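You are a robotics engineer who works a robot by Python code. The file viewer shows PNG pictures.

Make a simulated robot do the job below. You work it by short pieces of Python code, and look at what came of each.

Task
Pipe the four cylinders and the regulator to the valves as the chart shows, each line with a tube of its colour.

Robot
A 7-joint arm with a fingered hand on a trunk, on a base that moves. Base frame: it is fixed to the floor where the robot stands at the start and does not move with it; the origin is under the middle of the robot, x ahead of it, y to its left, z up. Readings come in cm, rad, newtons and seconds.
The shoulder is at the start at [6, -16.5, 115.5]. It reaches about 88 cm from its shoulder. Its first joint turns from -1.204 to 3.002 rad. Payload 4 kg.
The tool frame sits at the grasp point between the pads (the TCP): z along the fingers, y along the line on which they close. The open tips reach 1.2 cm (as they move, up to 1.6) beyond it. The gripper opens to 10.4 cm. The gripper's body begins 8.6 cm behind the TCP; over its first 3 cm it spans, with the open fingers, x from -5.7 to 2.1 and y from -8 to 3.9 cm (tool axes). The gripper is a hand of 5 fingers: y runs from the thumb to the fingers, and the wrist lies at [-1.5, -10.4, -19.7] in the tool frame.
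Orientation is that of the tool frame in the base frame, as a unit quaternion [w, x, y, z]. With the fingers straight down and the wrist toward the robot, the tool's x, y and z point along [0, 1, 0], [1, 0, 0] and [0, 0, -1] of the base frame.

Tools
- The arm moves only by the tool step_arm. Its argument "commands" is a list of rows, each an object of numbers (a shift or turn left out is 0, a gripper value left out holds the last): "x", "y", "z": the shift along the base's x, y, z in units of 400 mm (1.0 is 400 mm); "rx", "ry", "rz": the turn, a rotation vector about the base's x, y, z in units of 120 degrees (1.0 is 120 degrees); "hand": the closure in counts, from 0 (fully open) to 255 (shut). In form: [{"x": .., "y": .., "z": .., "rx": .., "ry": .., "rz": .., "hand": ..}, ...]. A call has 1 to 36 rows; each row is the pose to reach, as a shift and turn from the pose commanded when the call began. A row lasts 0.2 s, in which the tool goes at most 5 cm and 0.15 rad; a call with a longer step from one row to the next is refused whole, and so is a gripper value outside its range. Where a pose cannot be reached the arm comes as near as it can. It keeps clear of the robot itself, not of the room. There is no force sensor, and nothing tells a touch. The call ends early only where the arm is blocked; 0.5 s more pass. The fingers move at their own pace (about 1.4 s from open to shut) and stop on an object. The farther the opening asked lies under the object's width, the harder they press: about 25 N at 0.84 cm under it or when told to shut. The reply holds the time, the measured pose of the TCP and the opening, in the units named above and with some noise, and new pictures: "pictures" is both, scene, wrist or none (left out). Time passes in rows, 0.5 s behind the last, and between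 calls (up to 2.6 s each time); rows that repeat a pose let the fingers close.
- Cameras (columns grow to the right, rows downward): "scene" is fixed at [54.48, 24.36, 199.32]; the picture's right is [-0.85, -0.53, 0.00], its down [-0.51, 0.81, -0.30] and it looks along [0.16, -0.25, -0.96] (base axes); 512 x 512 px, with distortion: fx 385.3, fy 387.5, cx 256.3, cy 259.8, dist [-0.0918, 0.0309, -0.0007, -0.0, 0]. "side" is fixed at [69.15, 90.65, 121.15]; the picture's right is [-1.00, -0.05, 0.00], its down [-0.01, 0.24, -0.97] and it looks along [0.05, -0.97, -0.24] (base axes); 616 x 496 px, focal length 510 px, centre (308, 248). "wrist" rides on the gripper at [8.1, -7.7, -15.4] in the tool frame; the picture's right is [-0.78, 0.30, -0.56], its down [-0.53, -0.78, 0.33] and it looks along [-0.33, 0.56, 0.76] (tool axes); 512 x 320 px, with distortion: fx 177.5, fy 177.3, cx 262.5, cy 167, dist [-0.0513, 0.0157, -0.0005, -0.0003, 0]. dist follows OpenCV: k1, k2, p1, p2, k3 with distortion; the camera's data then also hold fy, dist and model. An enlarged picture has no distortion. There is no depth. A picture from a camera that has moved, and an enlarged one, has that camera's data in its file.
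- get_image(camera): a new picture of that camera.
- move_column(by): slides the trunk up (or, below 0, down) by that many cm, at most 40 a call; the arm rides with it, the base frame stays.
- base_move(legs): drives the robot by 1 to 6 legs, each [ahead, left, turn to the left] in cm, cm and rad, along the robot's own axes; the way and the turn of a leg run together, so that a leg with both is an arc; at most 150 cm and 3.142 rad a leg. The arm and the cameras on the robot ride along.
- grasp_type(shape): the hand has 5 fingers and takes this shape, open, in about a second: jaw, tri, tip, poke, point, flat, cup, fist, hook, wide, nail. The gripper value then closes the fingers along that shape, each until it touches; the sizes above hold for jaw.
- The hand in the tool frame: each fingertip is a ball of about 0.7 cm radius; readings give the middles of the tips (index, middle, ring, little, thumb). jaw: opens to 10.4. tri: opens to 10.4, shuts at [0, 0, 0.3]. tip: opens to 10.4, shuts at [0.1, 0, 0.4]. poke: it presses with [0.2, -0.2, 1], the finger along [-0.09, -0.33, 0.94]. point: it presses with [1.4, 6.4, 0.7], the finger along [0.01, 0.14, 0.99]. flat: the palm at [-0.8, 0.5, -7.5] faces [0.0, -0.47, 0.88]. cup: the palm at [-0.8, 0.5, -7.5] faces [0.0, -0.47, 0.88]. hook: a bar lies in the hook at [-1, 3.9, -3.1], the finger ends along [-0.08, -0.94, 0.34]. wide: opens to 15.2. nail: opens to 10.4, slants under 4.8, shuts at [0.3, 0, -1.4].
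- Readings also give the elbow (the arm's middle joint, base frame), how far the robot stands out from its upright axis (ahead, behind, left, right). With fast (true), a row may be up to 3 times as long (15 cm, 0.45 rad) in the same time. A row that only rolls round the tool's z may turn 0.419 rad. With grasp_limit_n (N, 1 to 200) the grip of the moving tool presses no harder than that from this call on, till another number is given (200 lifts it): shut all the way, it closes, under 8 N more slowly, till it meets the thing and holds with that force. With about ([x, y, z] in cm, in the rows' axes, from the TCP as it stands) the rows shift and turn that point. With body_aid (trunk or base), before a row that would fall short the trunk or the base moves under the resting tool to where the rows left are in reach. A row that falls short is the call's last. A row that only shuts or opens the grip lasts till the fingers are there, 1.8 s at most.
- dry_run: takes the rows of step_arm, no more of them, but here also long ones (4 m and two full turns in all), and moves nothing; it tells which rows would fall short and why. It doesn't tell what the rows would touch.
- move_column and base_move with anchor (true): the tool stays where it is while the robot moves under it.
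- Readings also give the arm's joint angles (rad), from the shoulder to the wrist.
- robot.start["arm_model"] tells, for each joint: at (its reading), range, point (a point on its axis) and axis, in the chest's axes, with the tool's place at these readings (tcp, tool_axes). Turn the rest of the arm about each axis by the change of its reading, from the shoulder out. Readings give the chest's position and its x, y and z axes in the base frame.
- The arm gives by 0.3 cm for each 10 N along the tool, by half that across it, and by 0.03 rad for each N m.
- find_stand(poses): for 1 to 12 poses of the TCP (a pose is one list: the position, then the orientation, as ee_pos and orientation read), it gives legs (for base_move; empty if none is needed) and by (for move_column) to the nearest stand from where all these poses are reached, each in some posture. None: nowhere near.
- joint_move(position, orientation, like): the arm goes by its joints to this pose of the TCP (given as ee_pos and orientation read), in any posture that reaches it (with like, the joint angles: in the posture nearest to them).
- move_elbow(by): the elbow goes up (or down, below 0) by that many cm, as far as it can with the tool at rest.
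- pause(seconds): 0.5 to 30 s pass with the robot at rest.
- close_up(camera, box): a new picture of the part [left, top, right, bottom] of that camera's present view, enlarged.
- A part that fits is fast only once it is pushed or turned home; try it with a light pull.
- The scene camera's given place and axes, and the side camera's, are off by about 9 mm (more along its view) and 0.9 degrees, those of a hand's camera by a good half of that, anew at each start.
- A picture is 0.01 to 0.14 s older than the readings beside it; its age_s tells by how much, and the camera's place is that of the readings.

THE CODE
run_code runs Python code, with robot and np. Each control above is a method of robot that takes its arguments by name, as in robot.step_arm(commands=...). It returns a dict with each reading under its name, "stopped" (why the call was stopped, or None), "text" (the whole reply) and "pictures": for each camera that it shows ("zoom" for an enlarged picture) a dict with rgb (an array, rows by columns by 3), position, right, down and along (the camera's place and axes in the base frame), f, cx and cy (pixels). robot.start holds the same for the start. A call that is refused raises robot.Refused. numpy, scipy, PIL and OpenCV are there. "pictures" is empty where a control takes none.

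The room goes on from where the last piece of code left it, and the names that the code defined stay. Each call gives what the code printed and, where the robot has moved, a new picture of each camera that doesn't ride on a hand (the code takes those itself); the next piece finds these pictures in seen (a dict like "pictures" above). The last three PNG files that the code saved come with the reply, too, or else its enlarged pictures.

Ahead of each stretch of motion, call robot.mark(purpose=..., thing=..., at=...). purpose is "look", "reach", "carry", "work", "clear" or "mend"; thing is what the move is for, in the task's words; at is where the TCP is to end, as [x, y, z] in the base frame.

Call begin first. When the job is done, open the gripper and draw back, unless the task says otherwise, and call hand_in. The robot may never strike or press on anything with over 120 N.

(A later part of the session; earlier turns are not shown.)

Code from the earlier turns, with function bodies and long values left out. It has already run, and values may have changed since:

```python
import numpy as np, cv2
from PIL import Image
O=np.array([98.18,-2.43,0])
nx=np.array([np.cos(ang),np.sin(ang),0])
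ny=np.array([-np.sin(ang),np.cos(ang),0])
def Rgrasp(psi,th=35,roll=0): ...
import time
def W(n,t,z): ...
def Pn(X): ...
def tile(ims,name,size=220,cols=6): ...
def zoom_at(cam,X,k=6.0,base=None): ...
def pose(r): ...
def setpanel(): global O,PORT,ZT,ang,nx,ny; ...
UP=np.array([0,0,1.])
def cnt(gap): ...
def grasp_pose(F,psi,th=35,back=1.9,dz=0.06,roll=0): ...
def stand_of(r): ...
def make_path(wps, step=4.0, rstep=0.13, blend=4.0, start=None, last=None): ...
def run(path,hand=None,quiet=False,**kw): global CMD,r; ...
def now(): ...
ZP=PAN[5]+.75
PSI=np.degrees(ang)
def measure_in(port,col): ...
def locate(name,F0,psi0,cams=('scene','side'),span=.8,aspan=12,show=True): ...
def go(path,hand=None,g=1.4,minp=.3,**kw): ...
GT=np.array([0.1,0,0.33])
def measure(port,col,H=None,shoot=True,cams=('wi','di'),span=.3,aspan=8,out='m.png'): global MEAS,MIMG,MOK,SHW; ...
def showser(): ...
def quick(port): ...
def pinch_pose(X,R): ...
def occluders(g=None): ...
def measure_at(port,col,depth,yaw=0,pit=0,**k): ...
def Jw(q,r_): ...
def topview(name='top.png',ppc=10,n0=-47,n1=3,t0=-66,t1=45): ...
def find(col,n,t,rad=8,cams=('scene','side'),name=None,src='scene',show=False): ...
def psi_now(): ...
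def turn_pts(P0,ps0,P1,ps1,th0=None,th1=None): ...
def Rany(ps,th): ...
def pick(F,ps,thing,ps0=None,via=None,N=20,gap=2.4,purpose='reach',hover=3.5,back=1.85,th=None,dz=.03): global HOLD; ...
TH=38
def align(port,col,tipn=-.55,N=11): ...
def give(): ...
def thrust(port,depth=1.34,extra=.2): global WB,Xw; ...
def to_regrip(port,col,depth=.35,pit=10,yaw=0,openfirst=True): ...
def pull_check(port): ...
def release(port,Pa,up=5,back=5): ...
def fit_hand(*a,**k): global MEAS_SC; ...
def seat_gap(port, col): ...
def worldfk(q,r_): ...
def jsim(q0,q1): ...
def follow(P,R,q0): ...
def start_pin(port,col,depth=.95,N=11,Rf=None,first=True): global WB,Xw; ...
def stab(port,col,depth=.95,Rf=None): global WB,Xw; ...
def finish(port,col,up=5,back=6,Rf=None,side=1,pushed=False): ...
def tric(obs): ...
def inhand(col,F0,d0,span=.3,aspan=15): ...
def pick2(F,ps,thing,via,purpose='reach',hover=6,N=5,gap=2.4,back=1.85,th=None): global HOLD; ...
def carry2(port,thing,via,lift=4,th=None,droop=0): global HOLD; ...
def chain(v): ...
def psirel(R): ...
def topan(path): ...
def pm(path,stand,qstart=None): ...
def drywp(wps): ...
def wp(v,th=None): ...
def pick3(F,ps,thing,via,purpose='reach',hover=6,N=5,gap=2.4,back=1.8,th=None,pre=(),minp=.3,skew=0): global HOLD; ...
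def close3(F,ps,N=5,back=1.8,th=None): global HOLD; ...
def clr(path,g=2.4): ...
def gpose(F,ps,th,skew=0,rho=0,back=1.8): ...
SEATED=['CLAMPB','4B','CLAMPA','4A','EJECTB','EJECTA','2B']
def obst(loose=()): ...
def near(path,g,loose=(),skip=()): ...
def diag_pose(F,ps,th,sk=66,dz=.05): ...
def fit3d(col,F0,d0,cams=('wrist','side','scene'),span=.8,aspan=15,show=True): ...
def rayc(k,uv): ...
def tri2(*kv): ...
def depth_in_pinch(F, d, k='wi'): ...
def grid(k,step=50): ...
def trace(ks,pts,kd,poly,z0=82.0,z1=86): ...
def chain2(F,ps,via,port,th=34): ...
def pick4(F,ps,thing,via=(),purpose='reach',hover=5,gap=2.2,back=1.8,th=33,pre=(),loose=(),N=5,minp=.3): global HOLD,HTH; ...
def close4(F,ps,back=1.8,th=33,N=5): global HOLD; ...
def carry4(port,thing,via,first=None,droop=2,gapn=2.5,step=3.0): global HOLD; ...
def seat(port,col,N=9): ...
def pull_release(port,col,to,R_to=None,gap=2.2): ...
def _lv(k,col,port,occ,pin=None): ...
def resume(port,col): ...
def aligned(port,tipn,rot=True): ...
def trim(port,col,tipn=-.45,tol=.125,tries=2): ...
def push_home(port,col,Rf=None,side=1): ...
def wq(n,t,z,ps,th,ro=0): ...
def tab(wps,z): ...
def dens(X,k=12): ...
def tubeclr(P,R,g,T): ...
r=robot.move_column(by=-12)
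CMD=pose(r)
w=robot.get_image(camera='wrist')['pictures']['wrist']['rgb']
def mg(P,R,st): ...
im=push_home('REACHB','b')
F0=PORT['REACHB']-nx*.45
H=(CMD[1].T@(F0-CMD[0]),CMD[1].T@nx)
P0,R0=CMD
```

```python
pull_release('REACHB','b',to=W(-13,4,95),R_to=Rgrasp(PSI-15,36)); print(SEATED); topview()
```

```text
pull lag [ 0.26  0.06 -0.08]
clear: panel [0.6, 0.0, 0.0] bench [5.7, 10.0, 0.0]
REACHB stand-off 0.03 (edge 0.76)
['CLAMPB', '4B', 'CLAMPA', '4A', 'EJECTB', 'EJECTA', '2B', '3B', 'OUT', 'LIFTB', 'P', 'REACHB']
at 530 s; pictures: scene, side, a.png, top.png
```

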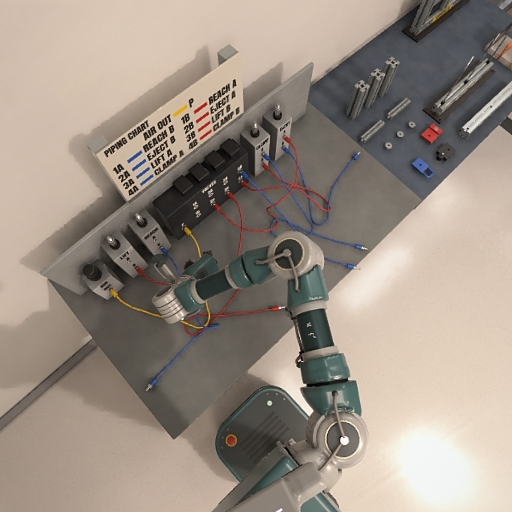

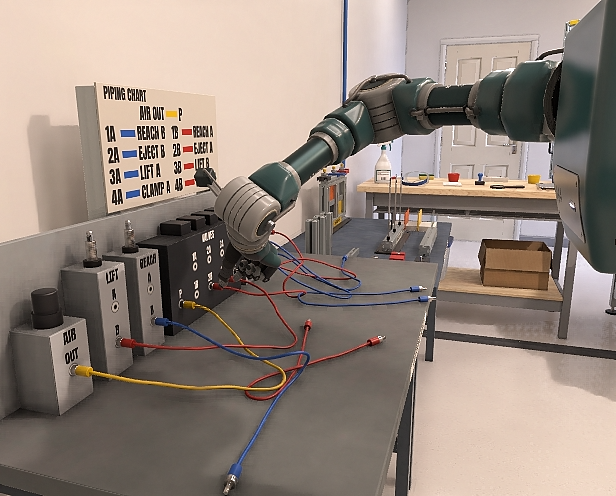

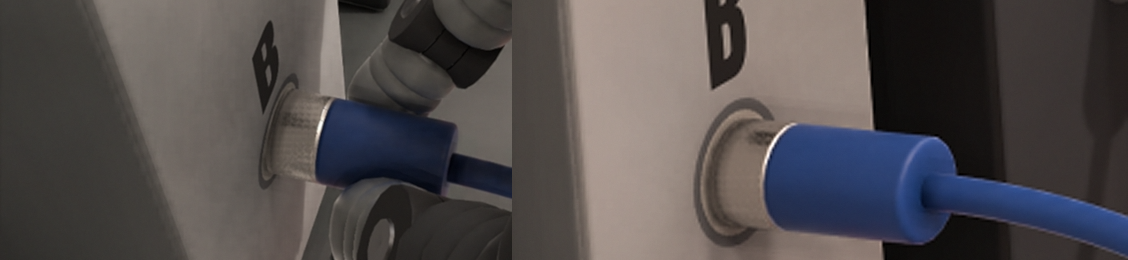

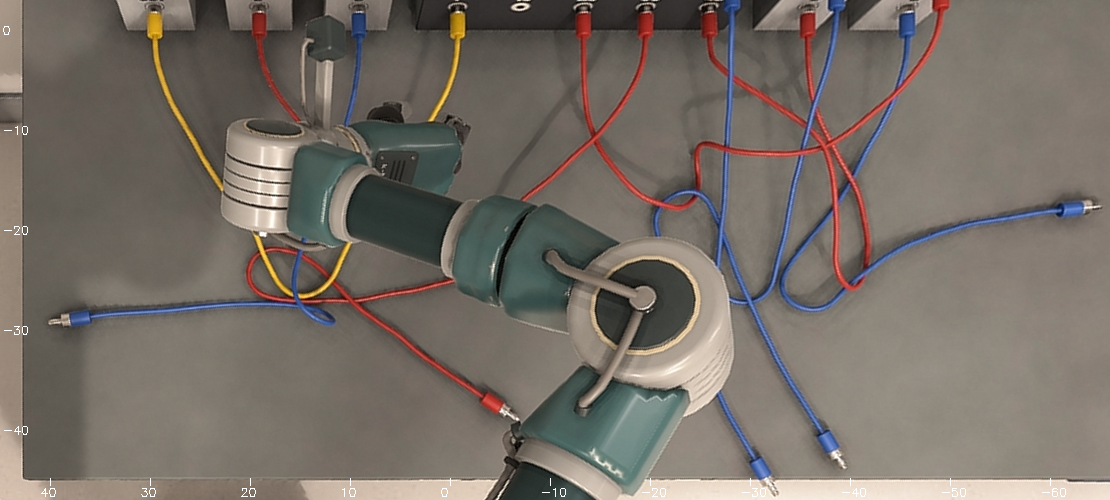

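```python
COLOR='r'
FL,psL=find('r',-23.5,-10,5,cams=('wrist','side'),name='RL',src='wrist',show=True)
w=zoom_at('wrist',W(-22,-6,83),2.5)['rgb']; Image.fromarray(w).resize((1024,640),Image.LANCZOS).save('c.png')
Image.fromarray(zoom_at('side',W(-24,2,83),3)['rgb']).resize((1232,992),Image.LANCZOS).save('a.png')
```

```text
found []
Traceback (most recent call last):
  File "code227", line 2, in <module>
    FL,psL=find('r',-23.5,-10,5,cams=('wrist','side'),name='RL',src='wrist',show=True)
           ~~~~^^^^^^^^^^^^^^^^^^^^^^^^^^^^^^^^^^^^^^^^^^^^^^^^^^^^^^^^^^^^^^^^^^^^^^^
  File "code74", line 12, in find
    F,ps,ims=locate(name or col.upper()+'x',c[0][1],c[0][2],cams,.2,4,show=False); ps=(ps-PSI+180)%360-180+PSI
                                            ~^^^
IndexError: list index out of range
at 530 s; pictures: 1417_zoom.png
```

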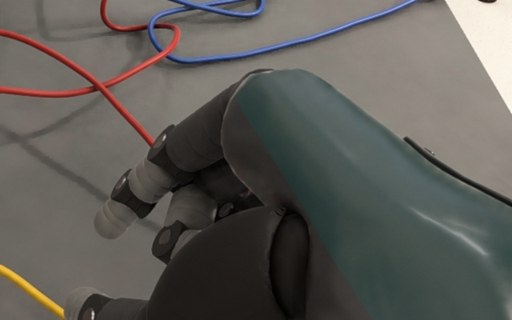

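```python
FL,psL,_=locate('RL',W(-23.1,-9.9,ZP),PSI-82,('side',),.4,6)
Image.fromarray(zoom_at('side',W(-24,2,83),3)['rgb']).resize((1232,992),Image.LANCZOS).save('a.png')
for th in (30,36):
    Pg,Rg=grasp_pose(FL,psL,th,back=1.8,dz=.05); pth=make_path([(Pg+UP*5,Rg),(Pg,Rg)]); print(pm(pth,stand_of(r),np.array(r['joint angles']))[0])
```

```text
RL [-22.96  -9.7   82.64] psi -75.5 score 0.31
(0.27, [1.7, 0.5, -2.2, 1.7, -2.1, 1.6, 0.2], [1.5, 0.6, -2.2, 1.2, -1.6, 1.6, 0.6])
(0.26, [1.7, 0.5, -2.2, 1.7, -2.1, 1.6, 0.2], [1.4, 0.6, -2.2, 1.2, -1.6, 1.7, 0.7])
at 530 s; pictures: l.png, a.png
```

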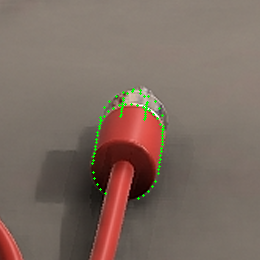

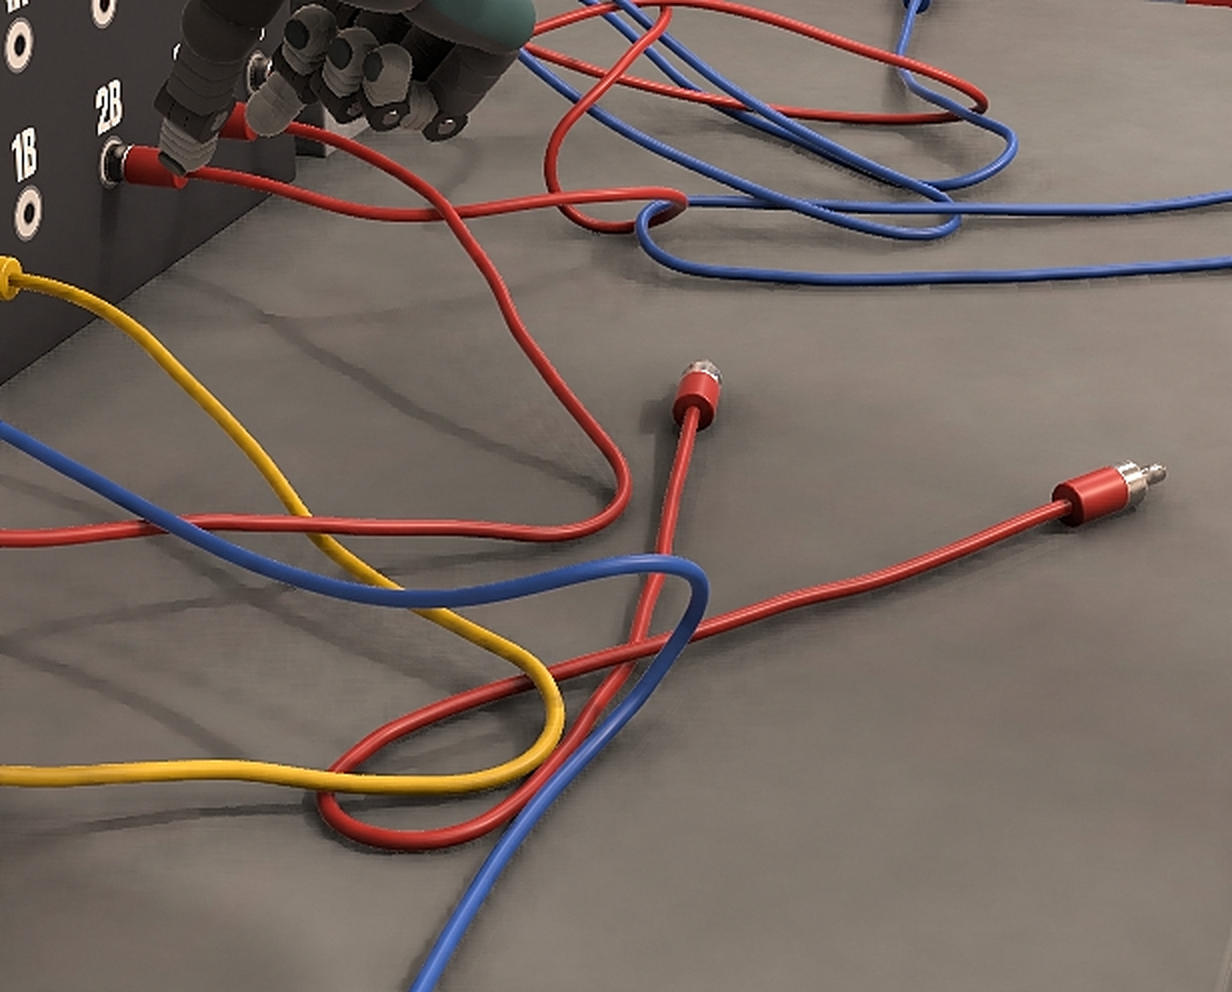

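```python
F0=W(-23.05,-9.85,ZP); Pg,Rg=grasp_pose(F0,PSI-81,35,back=1.8,dz=.05)
robot.mark(purpose='reach',thing='red plug for 1B',at=Pg.round(1).tolist())
pth=make_path([(Pg+UP*7+nx*2+ny*2,Rgrasp(PSI-68,35)),(Pg+UP*2.6,Rg)],step=3.6,rstep=.135); near(pth,2.2); go(pth,cnt(2.2),2.2); time.sleep(.15)
FL,psL,ims=locate('RL',F0,PSI-81,('wrist',),.6,8,show=False); tile(ims,'m.png',260,1)
assert np.linalg.norm(FL-F0)<.8
pick4(FL,psL,'red plug for 1B',hover=1.6,th=35)
```

```text
near: {}
clear: panel [8.8, 17.0, 10.0] bench [3.6, 1.0, 10.0]
t 532.9 TCP(n,t,z) [-23.41  -7.9   85.56] gap 2.14 q [1.393, 0.635, -2.019, 1.237, -1.676, 1.852, 0.696] elb [-38.  -8. 118.] H 124.1 stopped None | err [-0.06 -0.08  0.06] [0.18 0.42 0.15]
RL [-23.19  -9.8   82.64] psi -77.0 score 0.31
near: {}
clear: panel [9.7, 17.0, 0.0] bench [1.0, 1.0, 3.0]
t 534.0 TCP(n,t,z) [-23.61  -7.62  83.29] gap 2.19 q [1.356, 0.62, -2.04, 1.244, -1.728, 1.799, 0.684] elb [-38.  -7. 117.] H 124.04 stopped None | err [0.08 0.14 0.39] [-0.31  0.06  0.39]
at grip: along 0.13 left -0.07 yaw -0.1 score 0.38
closed [0.13, 1.26, 0.52] [0.21, -1.41, 0.41]
at 535 s; pictures: scene, side, m.png, l.png
```

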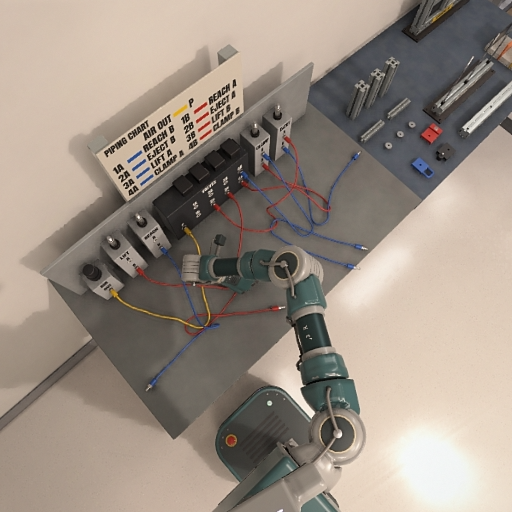

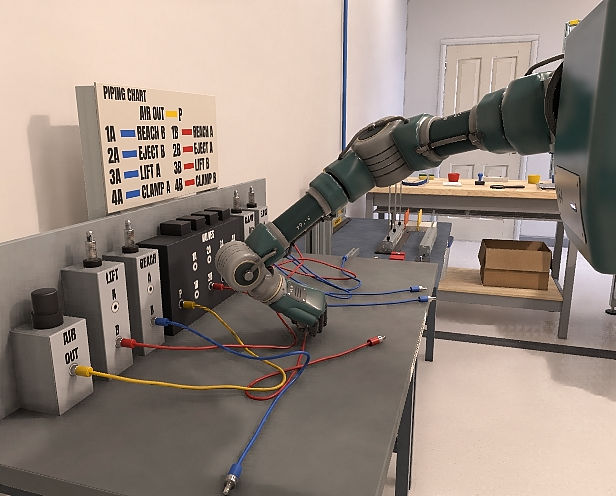

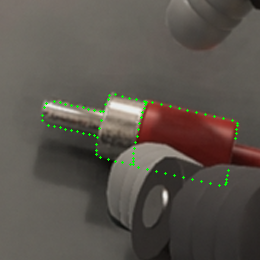

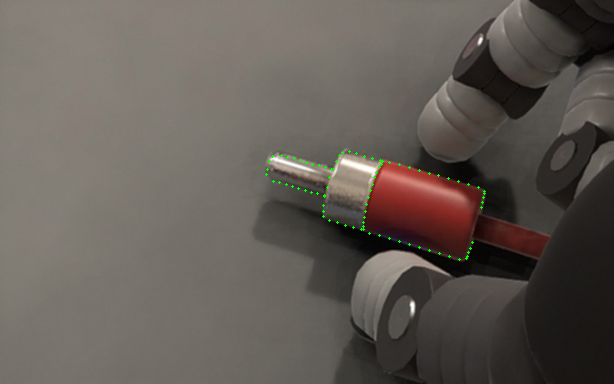

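```python
carry4('1B','red plug to 1B',via=[(-19,-13,90.5,-64),(-13,-13.5,91.5,-38),(-9.5,-7.5,90.3,-6)],droop=4)
ok=seat('1B','r'); print(ok)
```

```text
near: {}
clear: panel [3.4, 18.0, 16.0] bench [2.2, 1.0, 0.0]
t 538.5 TCP(n,t,z) [-4.5  -6.18 87.68] gap 0.76 q [1.569, 0.682, -2.204, 1.356, -2.332, 1.183, -0.295] elb [-39.  -9. 122.] H 123.61 stopped None | err [ 0.07 -0.05 -0.27] [-0.27  0.16  0.2 ]
tips [0.04, 1.07, 0.46] [0.22, -1.26, 0.26]
1B tip [-1.11 -0.25 -0.38] yaw -3.3 pitch 0.1 | pinch back 1.76 up 0.17 | match [0.82, 0.87] [-0.1   0.03 -0.03] fit [0.475 0.439 0.438]
1B tip [-0.63 -0.    0.04] yaw 1.4 pitch 3.0 | pinch back 1.78 up 0.20 | match [0.84, 0.88] [ 0.02  0.04 -0.01] fit [0.518 0.518 0.503]
1B tip [ 0.44  0.05 -0.02] yaw -0.7 pitch 4.6 | pinch back 2.03 up -0.17 | match [0.77, 0.6] [0.02 0.01 0.  ] fit [0.405 0.405 0.405]
True
at 543 s; pictures: scene, side, m.png, a.png
```

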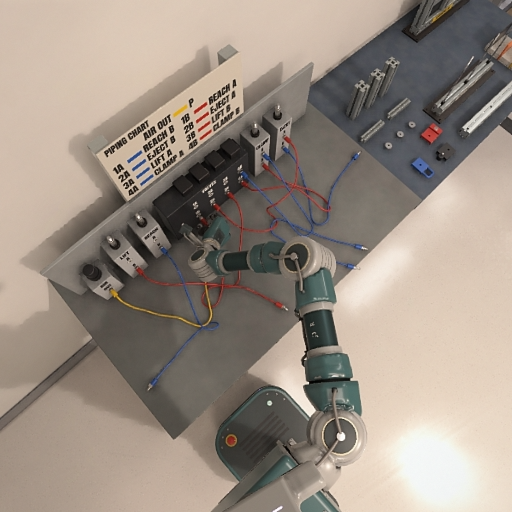

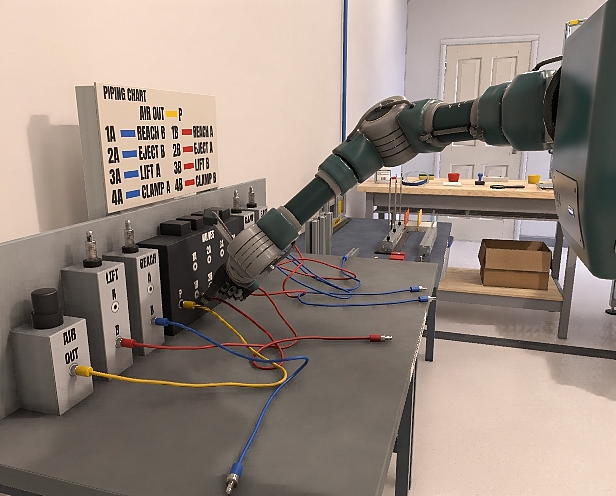

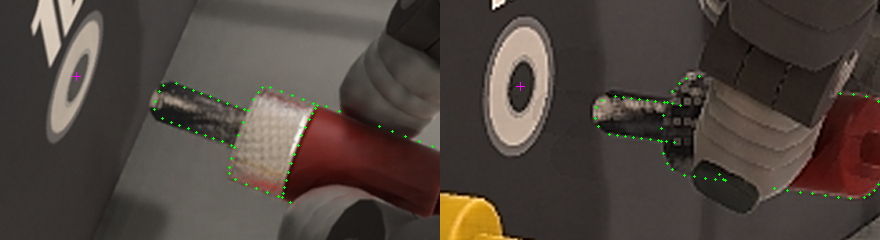

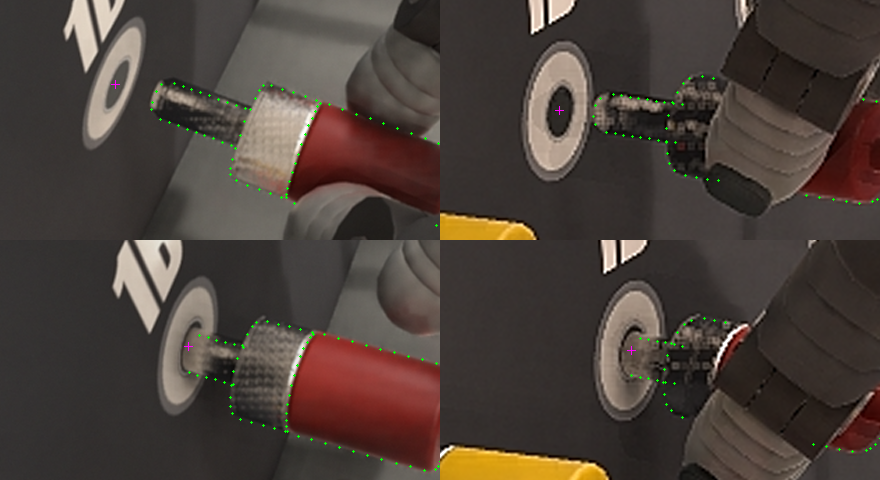

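```python
im=push_home('1B','r'); seat_gap('1B','r'); Image.fromarray(im).save('a.png'); print('hand',(Pn(now()[0]+CMD[1]@GT)-Pn(PORT['1B'])).round(2))
```

```text
lead [0.89 0.85 0.27] [0.09, 1.19, 0.39] [-0.29, -0.57, 0.06] err [-0.57 -0.41 -0.39]
1B stand-off 0.01 (edge 0.14)
hand [-1.57  0.44 -0.  ]
at 546 s; pictures: scene, side, a.png
```

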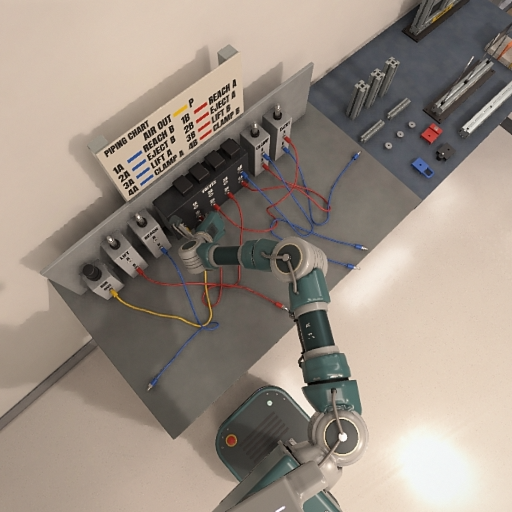

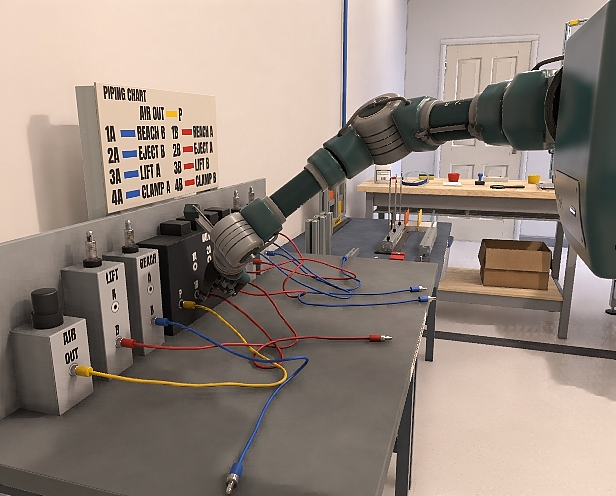

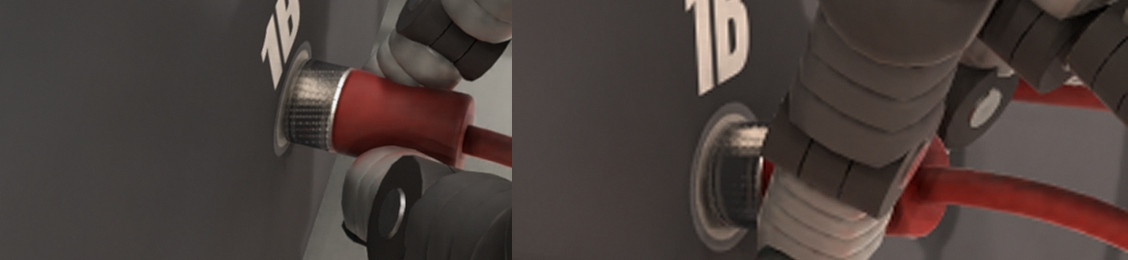

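```python
topview()
FU,psU=find('r',-39.5,-6.5,6,name='RU',show=True)
for th in (25,33):
  for st in ((-72,27,0,124),(-72,37,0,124),(-80,27,0,124),(-72,27,0,136)):
    Pg,Rg=grasp_pose(FU,psU,th,back=1.8,dz=.05); pth=make_path([wq(-14,-6,95,-25,35),wq(-30,-5,92,-90,th),(Pg+UP*5,Rg),(Pg,Rg)]); res=pm(pth,st); print(th,st,res and res[0])
```

```text
found [([-39.0, -6.3], -162, np.float64(0.43))]
RU [-38.99  -6.26  82.64] psi 197.5 score 0.39
25 (-72, 27, 0, 124) (0.25, [1.5, 0.7, -2.1, 1.3, -2.4, 1.2, -0.2], [1.5, 1.1, -2.2, 1.4, -0.8, 1.3, 1.4])
25 (-72, 37, 0, 124) (0.23, [1.5, 0.8, -2.1, 1.2, -2.4, 1.0, -0.3], [1.4, 1.1, -2.2, 1.1, -0.8, 1.5, 1.2])
25 (-80, 27, 0, 124) (0.23, [1.4, 0.4, -2.0, 0.8, -2.3, 1.1, -0.4], [1.5, 0.8, -2.3, 1.0, -0.6, 1.5, 1.3])
25 (-72, 27, 0, 136) (0.36, [1.3, 0.5, -2.2, 1.0, -2.5, 1.0, -0.1], [1.0, 0.9, -1.9, 1.0, -0.9, 1.3, 1.2])
33 (-72, 27, 0, 124) (0.22, [1.5, 0.7, -2.1, 1.3, -2.4, 1.2, -0.2], [1.4, 1.0, -2.1, 1.3, -0.8, 1.5, 1.5])
33 (-72, 37, 0, 124) (0.21, [1.5, 0.8, -2.1, 1.2, -2.4, 1.0, -0.3], [1.3, 1.0, -2.0, 1.0, -0.9, 1.7, 1.2])
33 (-80, 27, 0, 124) (0.19, [1.4, 0.4, -2.0, 0.8, -2.3, 1.0, -0.4], [1.4, 0.7, -2.2, 0.8, -0.7, 1.6, 1.3])
33 (-72, 27, 0, 136) (0.34, [1.3, 0.5, -2.2, 1.0, -2.5, 1.0, -0.1], [1.0, 0.8, -1.9, 0.8, -0.9, 1.5, 1.3])
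at 546 s; pictures: top.png, l.png
```

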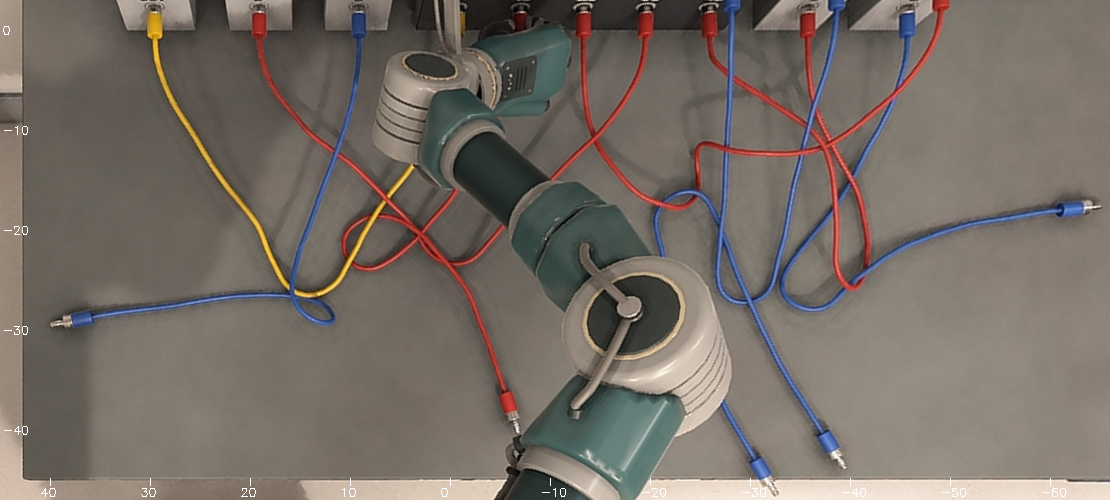

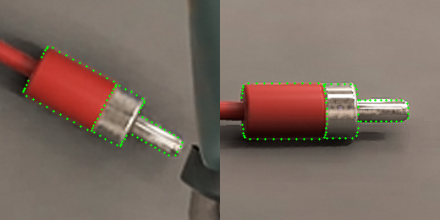

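```python
pull_release('1B','r',to=W(-14,-6,94.5),R_to=Rgrasp(PSI-25,35)); print(SEATED)
FU,psU,_=locate('RU',FU,psU,('side',),.2,3,show=False)
for th in (33,):
    Pg,Rg=grasp_pose(FU,psU,th,back=1.8,dz=.05); pth=make_path([wq(-28,-5,92,-95,th),(Pg+UP*5,Rg),(Pg,Rg)]); print(pm(pth,stand_of(r),np.array(r['joint angles']))[0]); print(drywp([wq(-28,-5,92,-95,th),(Pg+UP*5,Rg),(Pg,Rg)]))
    p2=make_path([(Pg+UP*3,Rg),wq(-34,-15,87.5,-135,th),wq(-25,-21,91,-95,th),wq(-16,-14,96,-52,th),wq(-11,2,96.5,-8,th),wq(-4.5,9.5,94,0,th)],start=(Pg,Rg)); print(pm(p2,stand_of(r))[0],clr(p2))
```

```text
pull lag [ 0.33  0.14 -0.24]
clear: panel [0.9, 0.0, 0.0] bench [5.6, 10.0, 0.0]
1B stand-off 0.11 (edge 0.83)
['CLAMPB', '4B', 'CLAMPA', '4A', 'EJECTB', 'EJECTA', '2B', '3B', 'OUT', 'LIFTB', 'P', 'REACHB']
RU [-39.    -6.33  82.64] psi -159.4 score 0.38
(0.21, [1.7, 0.7, -2.2, 1.7, -2.1, 1.7, 0.2], [1.5, 1.0, -2.2, 1.3, -0.8, 1.5, 1.4])
every row is in reach
fingertips at the last pose, as now bent (base frame): [[60.6, 3.7, 82.5], [64.4, 1.7, 86.4], [66.2, 1.6, 86.1], [67.5, 1.5, 86.1], [61.1, -0.1, 82.6]]
(0.21, [1.4, 1.0, -2.0, 1.3, -0.9, 1.5, 1.5], [1.7, 0.4, -2.2, 1.4, -2.2, 1.4, -0.2]) clear: panel [3.5, 0.0, 25.0] bench [2.6, 1.0, 0.0]
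at 549 s; pictures: scene, side, a.png
```

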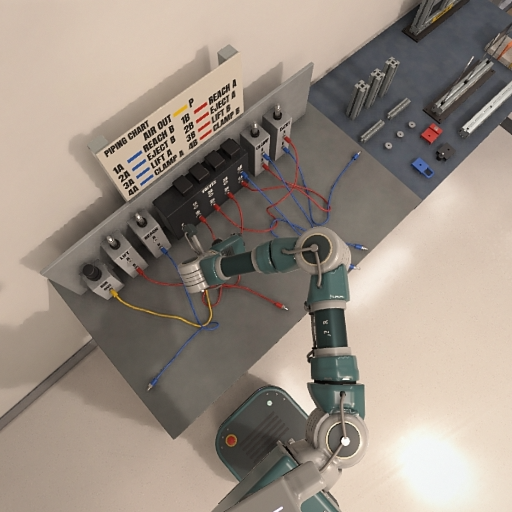

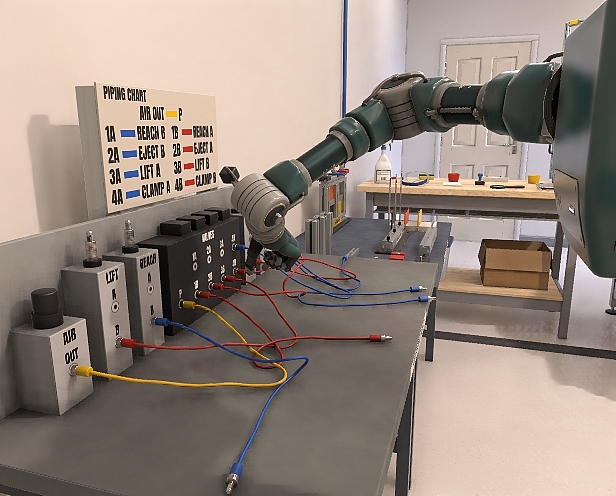

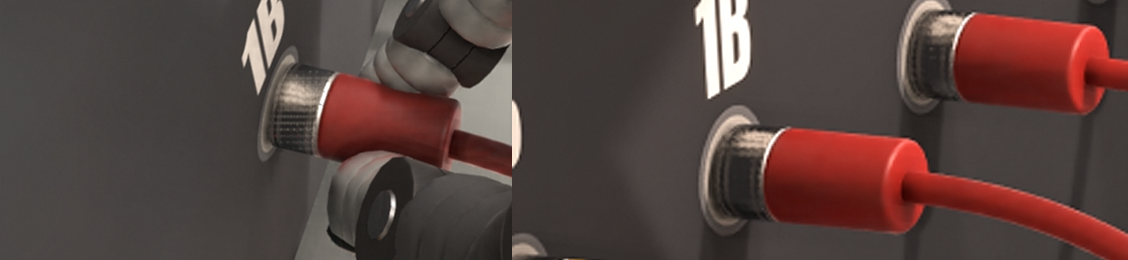

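```python
COL={p:('y' if p in('OUT','P') else 'b' if p in ('1A','2A','3A','4A','REACHB','EJECTB','LIFTA','CLAMPA') else 'r') for p in PORT}
ims=[]
for p in ('P','1B','2B','3B','REACHB','LIFTB'):
    seat_gap(p,COL[p]); seat_gap(p,COL[p]); ims.append(zoom_at('side',PORT[p]-nx*.7,24)['rgb'][48:448,108:508])
Image.fromarray(np.vstack([np.hstack(ims[:3]),np.hstack(ims[3:])])).save('a.png')
w=zoom_at('wrist',PORT['1B']-nx*1.0,5)['rgb']; Image.fromarray(w).resize((1024,640),Image.LANCZOS).save('b.png')
```

```text
P stand-off 0.03 (edge 1.03)
P stand-off 0.03 (edge 1.03)
1B stand-off 0.11 (edge 0.83)
1B stand-off 0.11 (edge 0.83)
2B stand-off 0.05 (edge 0.79)
2B stand-off 0.05 (edge 0.79)
3B stand-off 0.01 (edge 0.78)
3B stand-off 0.01 (edge 0.78)
REACHB stand-off 0.03 (edge 0.76)
REACHB stand-off 0.03 (edge 0.76)
LIFTB stand-off 0.05 (edge 0.76)
LIFTB stand-off 0.05 (edge 0.76)
at 549 s; pictures: a.png, b.png
```

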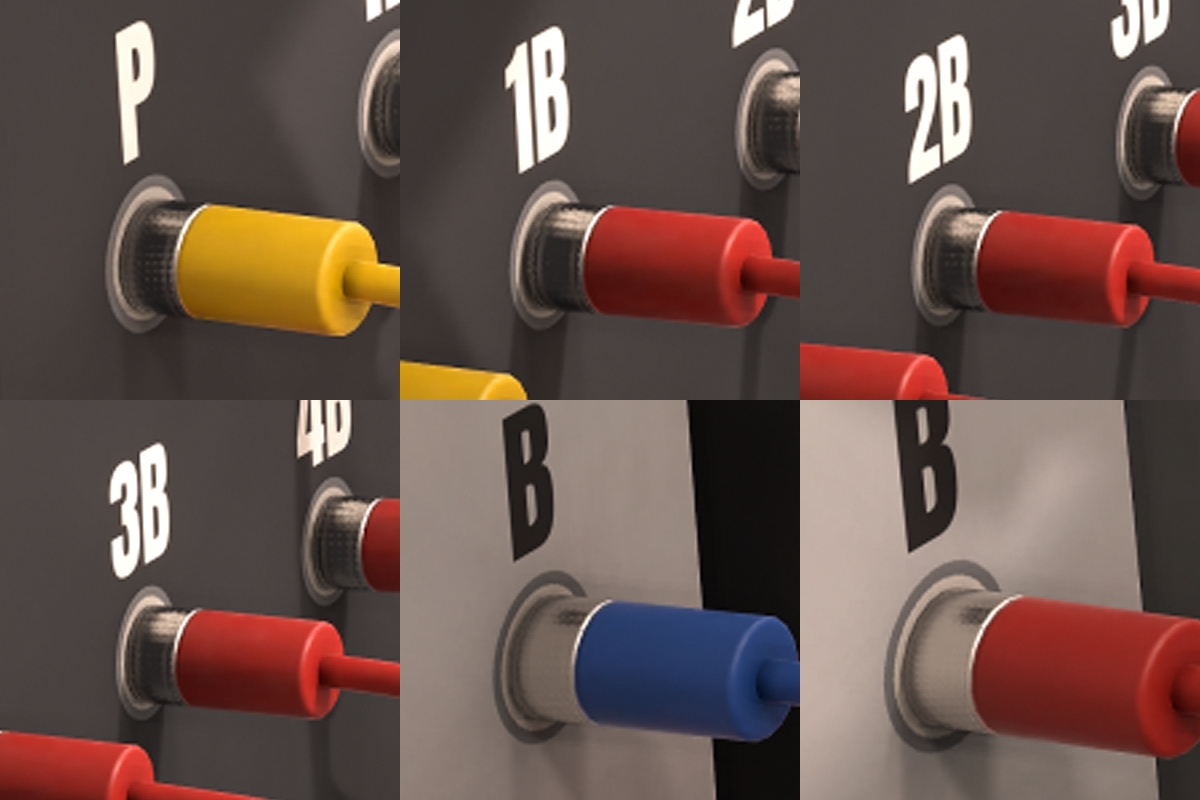

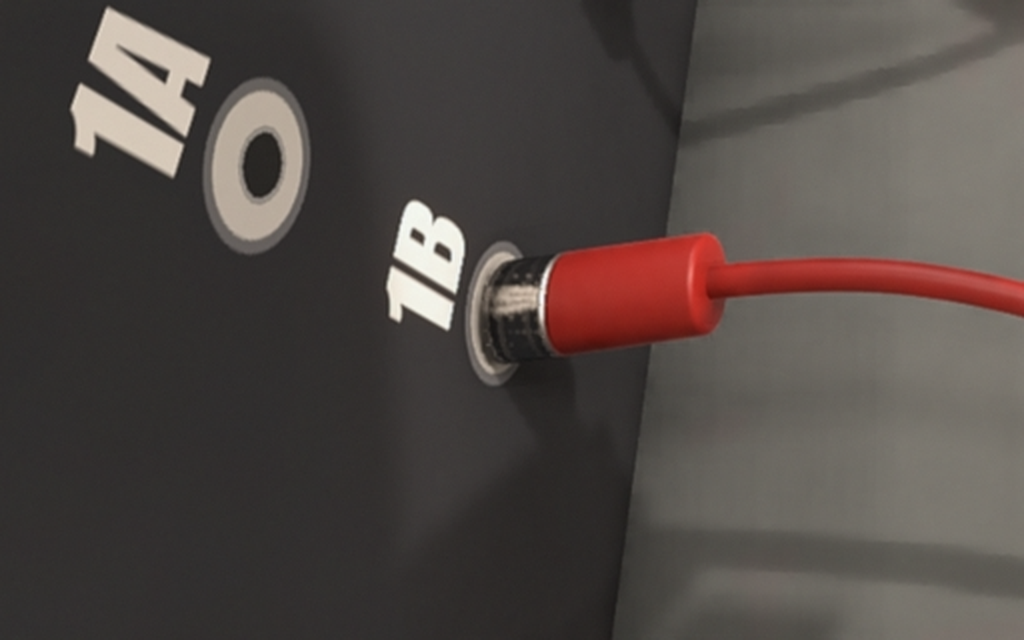

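```python
Rf=Rgrasp(PSI,TH); T=pinch_pose(PORT['1B']-nx*2.15+UP*.08,Rf)
robot.mark(purpose='work',thing='press the red plug home in 1B',at=T[0].round(1).tolist())
pth=make_path([(T[0]-nx*1.5+UP*3.5,Rf),(T[0]+UP*.7,Rf)],step=3.2,blend=2.5)+[T]; near(pth,2.2,skip=('1B',)); go(pth,cnt(2.2),2.2); time.sleep(.15)
measure_in('1B','r'); print('hand',(Pn(now()[0]+CMD[1]@GT)-Pn(PORT['1B'])).round(2),Pn(O+give()).round(2))
```

```text
near: {}
clear: panel [1.4, 0.0, 6.0] bench [5.7, 10.0, 7.0]
t 551.1 TCP(n,t,z) [-2.4  -5.91 87.63] gap 2.54 q [1.508, 0.658, -2.178, 1.299, -2.457, 1.143, -0.171] elb [-38.  -9. 121.] H 124.3 stopped None | err [ 0.06  0.09 -0.19] [-0.13  0.12 -0.05]
1B tip [ 1.35 -0.06 -0.05] yaw 0.2 pitch -0.3 | pinch back 2.06 up -0.24 | match [0.3, 0.6] [0.02 0.01 0.  ] fit [0.336 0.335 0.335]
hand [-2.   -0.19 -0.14] [0.44 0.47 0.35]
at 551 s; pictures: scene, side, m.png
```

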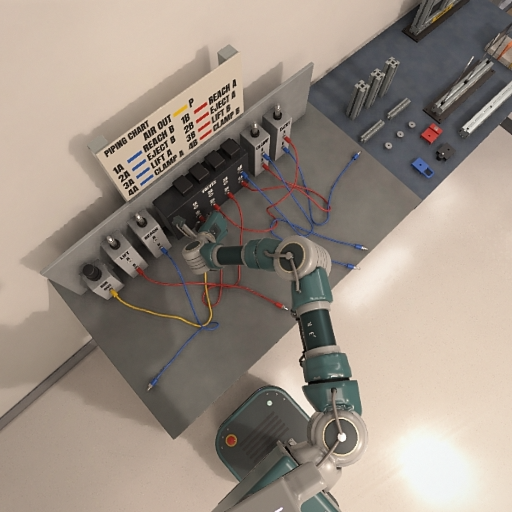

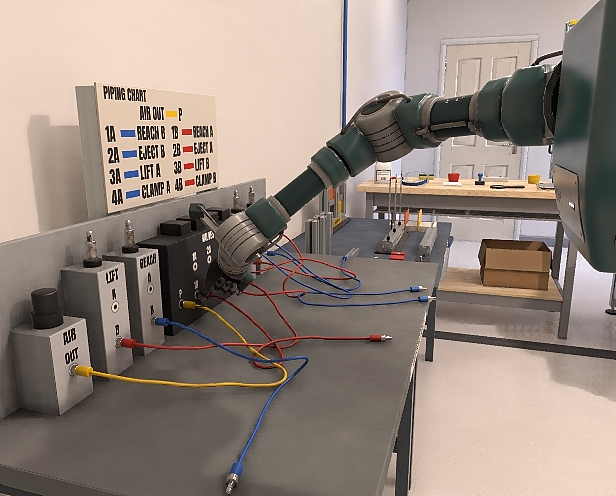

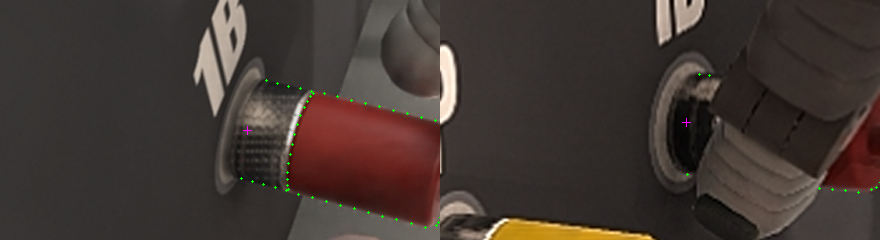

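```python
A,Rf=CMD; A=A+UP*.15+ny*.05-nx*.05; g=nx*1.25+ny*.6+UP*.4
run([(A,Rf),(A,Rf),(A+g*.5,Rf),(A+g,Rf),(A+g,Rf)],[None,255,255,255,255],grasp_limit_n=25,quiet=True)
print(r['fingertips'][0],r['fingertips'][4],'err',(Pn(now()[0])-Pn(CMD[0])).round(2),'hand',(Pn(now()[0]+CMD[1]@GT)-Pn(PORT['1B'])).round(2))
Image.fromarray(quick('1B')).save('a.png')
```

```text
[0.07, 1.27, 0.35] [-0.27, -0.97, 0.18] err [-0.76 -0.7  -0.3 ] hand [-1.71 -0.05  0.33]
at 554 s; pictures: scene, side, a.png
```

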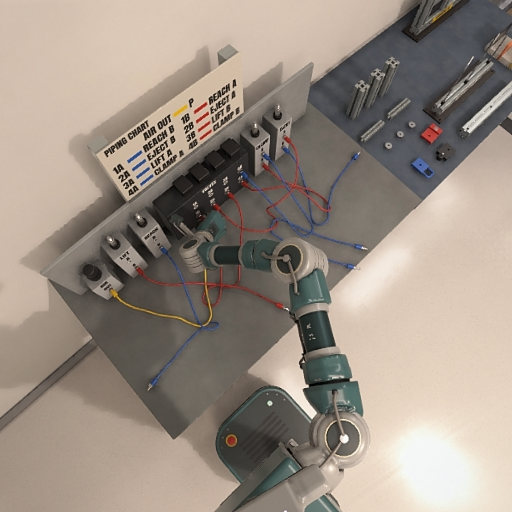

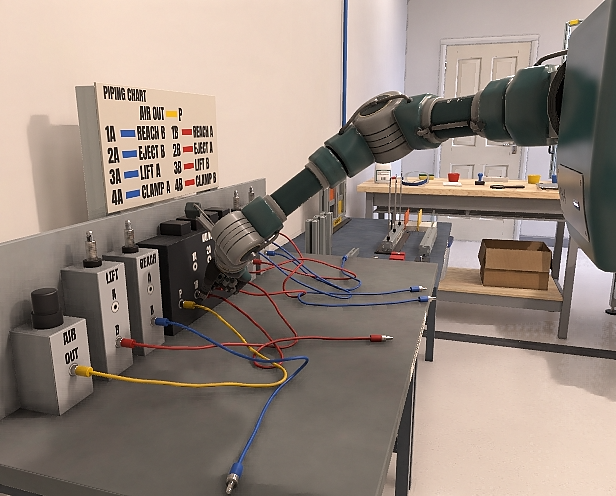

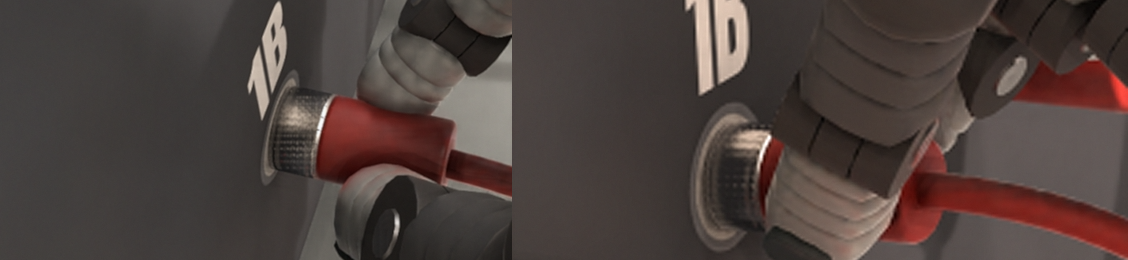

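```python
seat_gap('1B','r')
def pull_check(port,amt=.27):
    Pa=(now()[0]+pose(r)[0])/2; t=np.array(r['fingertips']); Pa=Pa+CMD[1][:,1]*(t[0][1]+t[4][1]+.2)/2*.6; R_=CMD[1]
    run([(Pa,R_),(Pa-nx*amt-ny*amt*.4,R_)],quiet=True); e=Pn(now()[0])-Pn(CMD[0]); print('pull lag',e.round(2))
    return quick(port),Pa
pull_release('1B','r',to=W(-16,-6,94),R_to=Rgrasp(PSI-35,35)); print(SEATED)
```

```text
1B stand-off -0.01 (edge 0.35)
pull lag [ 0.18  0.01 -0.16]
clear: panel [1.0, 0.0, 0.0] bench [6.0, 10.0, 0.0]
1B stand-off 0.05 (edge 0.85)
['CLAMPB', '4B', 'CLAMPA', '4A', 'EJECTB', 'EJECTA', '2B', '3B', 'OUT', 'LIFTB', 'P', 'REACHB', '1B']
at 557 s; pictures: scene, side, a.png
```

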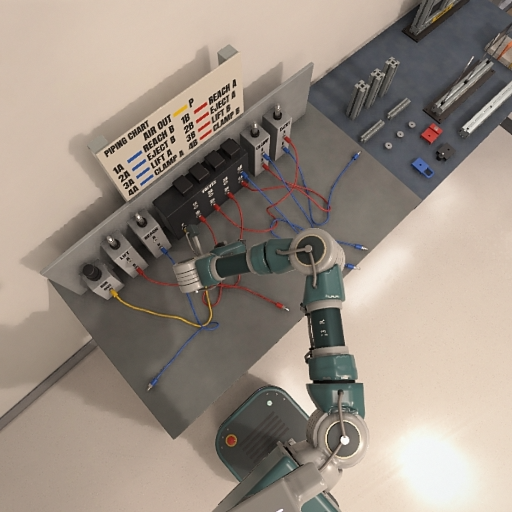

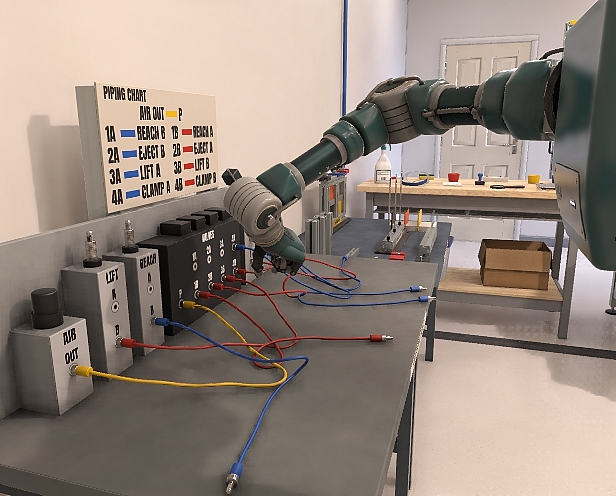

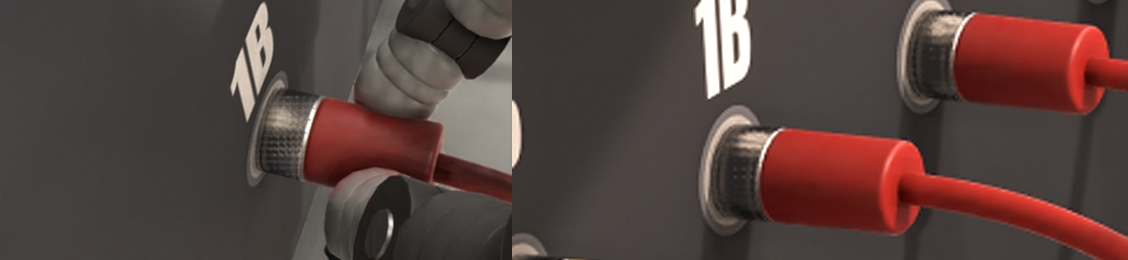

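```python
COLOR='r'
FU,psU=find('r',-39,-6.3,3,name='RU')
pick4(FU,psU,'red plug for REACH A',pre=[wq(-28,-5,92,-100,34)],th=34)
```

```text
found [([-39.2, -6.3], -160, np.float64(0.45))]
RU [-39.17  -6.32  82.64] psi 199.6 score 0.4
near: {}
clear: panel [9.1, 17.0, 9.0] bench [1.0, 1.0, 20.0]
t 561.6 TCP(n,t,z) [-37.05  -5.64  83.25] gap 2.34 q [1.311, 0.995, -1.991, 1.276, -0.901, 1.553, 1.508] elb [-47. -17. 118.] H 123.98 stopped None | err [ 0.17 -0.05  0.34] [0.44 0.49 0.16]
at grip: along 0.22 left 0.02 yaw 1.8 score 0.46
closed [0.17, 1.31, 0.2] [0.17, -1.25, 0.18]
at 562 s; pictures: scene, side, l.png
```

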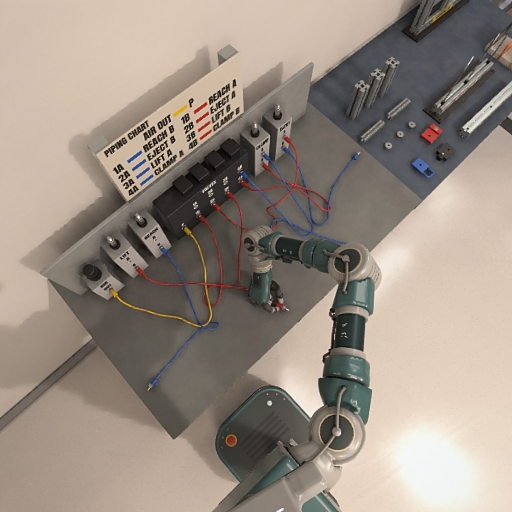

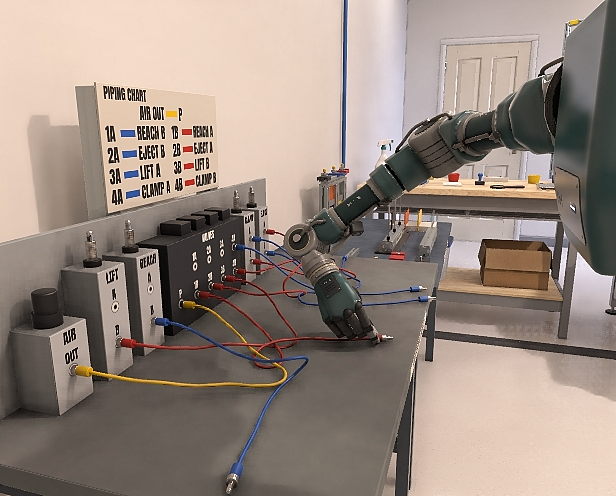

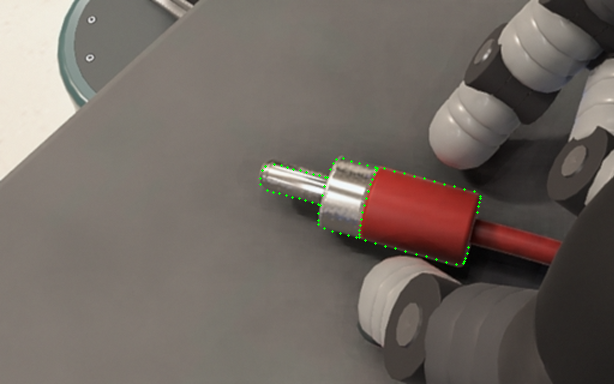

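```python
carry4('REACHA','red plug to REACH A',first=[(CMD[0]+UP*3,CMD[1])],via=[(-34,-14,87.5,-132),(-25,-19,91,-92),(-16,-12,95.5,-48),(-11,3,96,-6)],droop=2)
ok=seat('REACHA','r'); print(ok)
```

```text
near: {}
clear: panel [3.6, 0.0, 28.0] bench [2.2, 1.0, 0.0]
t 568.6 TCP(n,t,z) [-4.51  9.5  93.9 ] gap 1.24 q [1.651, 0.426, -2.135, 1.438, -2.192, 1.456, -0.173] elb [-34.  -2. 125.] H 123.96 stopped None | err [ 0.09  0.17 -0.03] [-0.29  0.07  0.27]
tips [0.09, 1.19, 0.43] [0.17, -1.25, 0.18]
REACHA tip [-0.73  0.12  0.38] yaw 1.8 pitch 10.5 | pinch back 2.16 up 0.23 | match [0.84, 0.88] [-0.02 -0.08  0.04] fit [0.401 0.31  0.309]
REACHA tip [-0.63 -0.18  0.12] yaw -1.3 pitch 3.1 | pinch back 2.10 up 0.25 | match [0.67, 0.93] [ 0.07  0.03 -0.01] fit [0.43 0.43 0.43]
REACHA tip [-0.52  0.11  0.19] yaw 0.6 pitch 4.3 | pinch back 2.11 up 0.31 | match [0.62, 0.93] [-0.01 -0.    0.  ] fit [0.355 0.355 0.354]
REACHA tip [-0.38 -0.02  0.01] yaw -1.3 pitch 3.3 | pinch back 2.11 up 0.24 | match [0.66, 0.89] [ 0.03  0.06 -0.03] fit [0.385 0.385 0.385]
REACHA tip [ 0.92 -0.04  0.06] yaw -7.5 pitch 2.8 | pinch back 2.33 up -0.29 | match [0.85, 0.82] [ 0.01  0.15 -0.08] fit [0.121 0.102 0.091]
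False
at 574 s; pictures: scene, side, m.png, a.png
```

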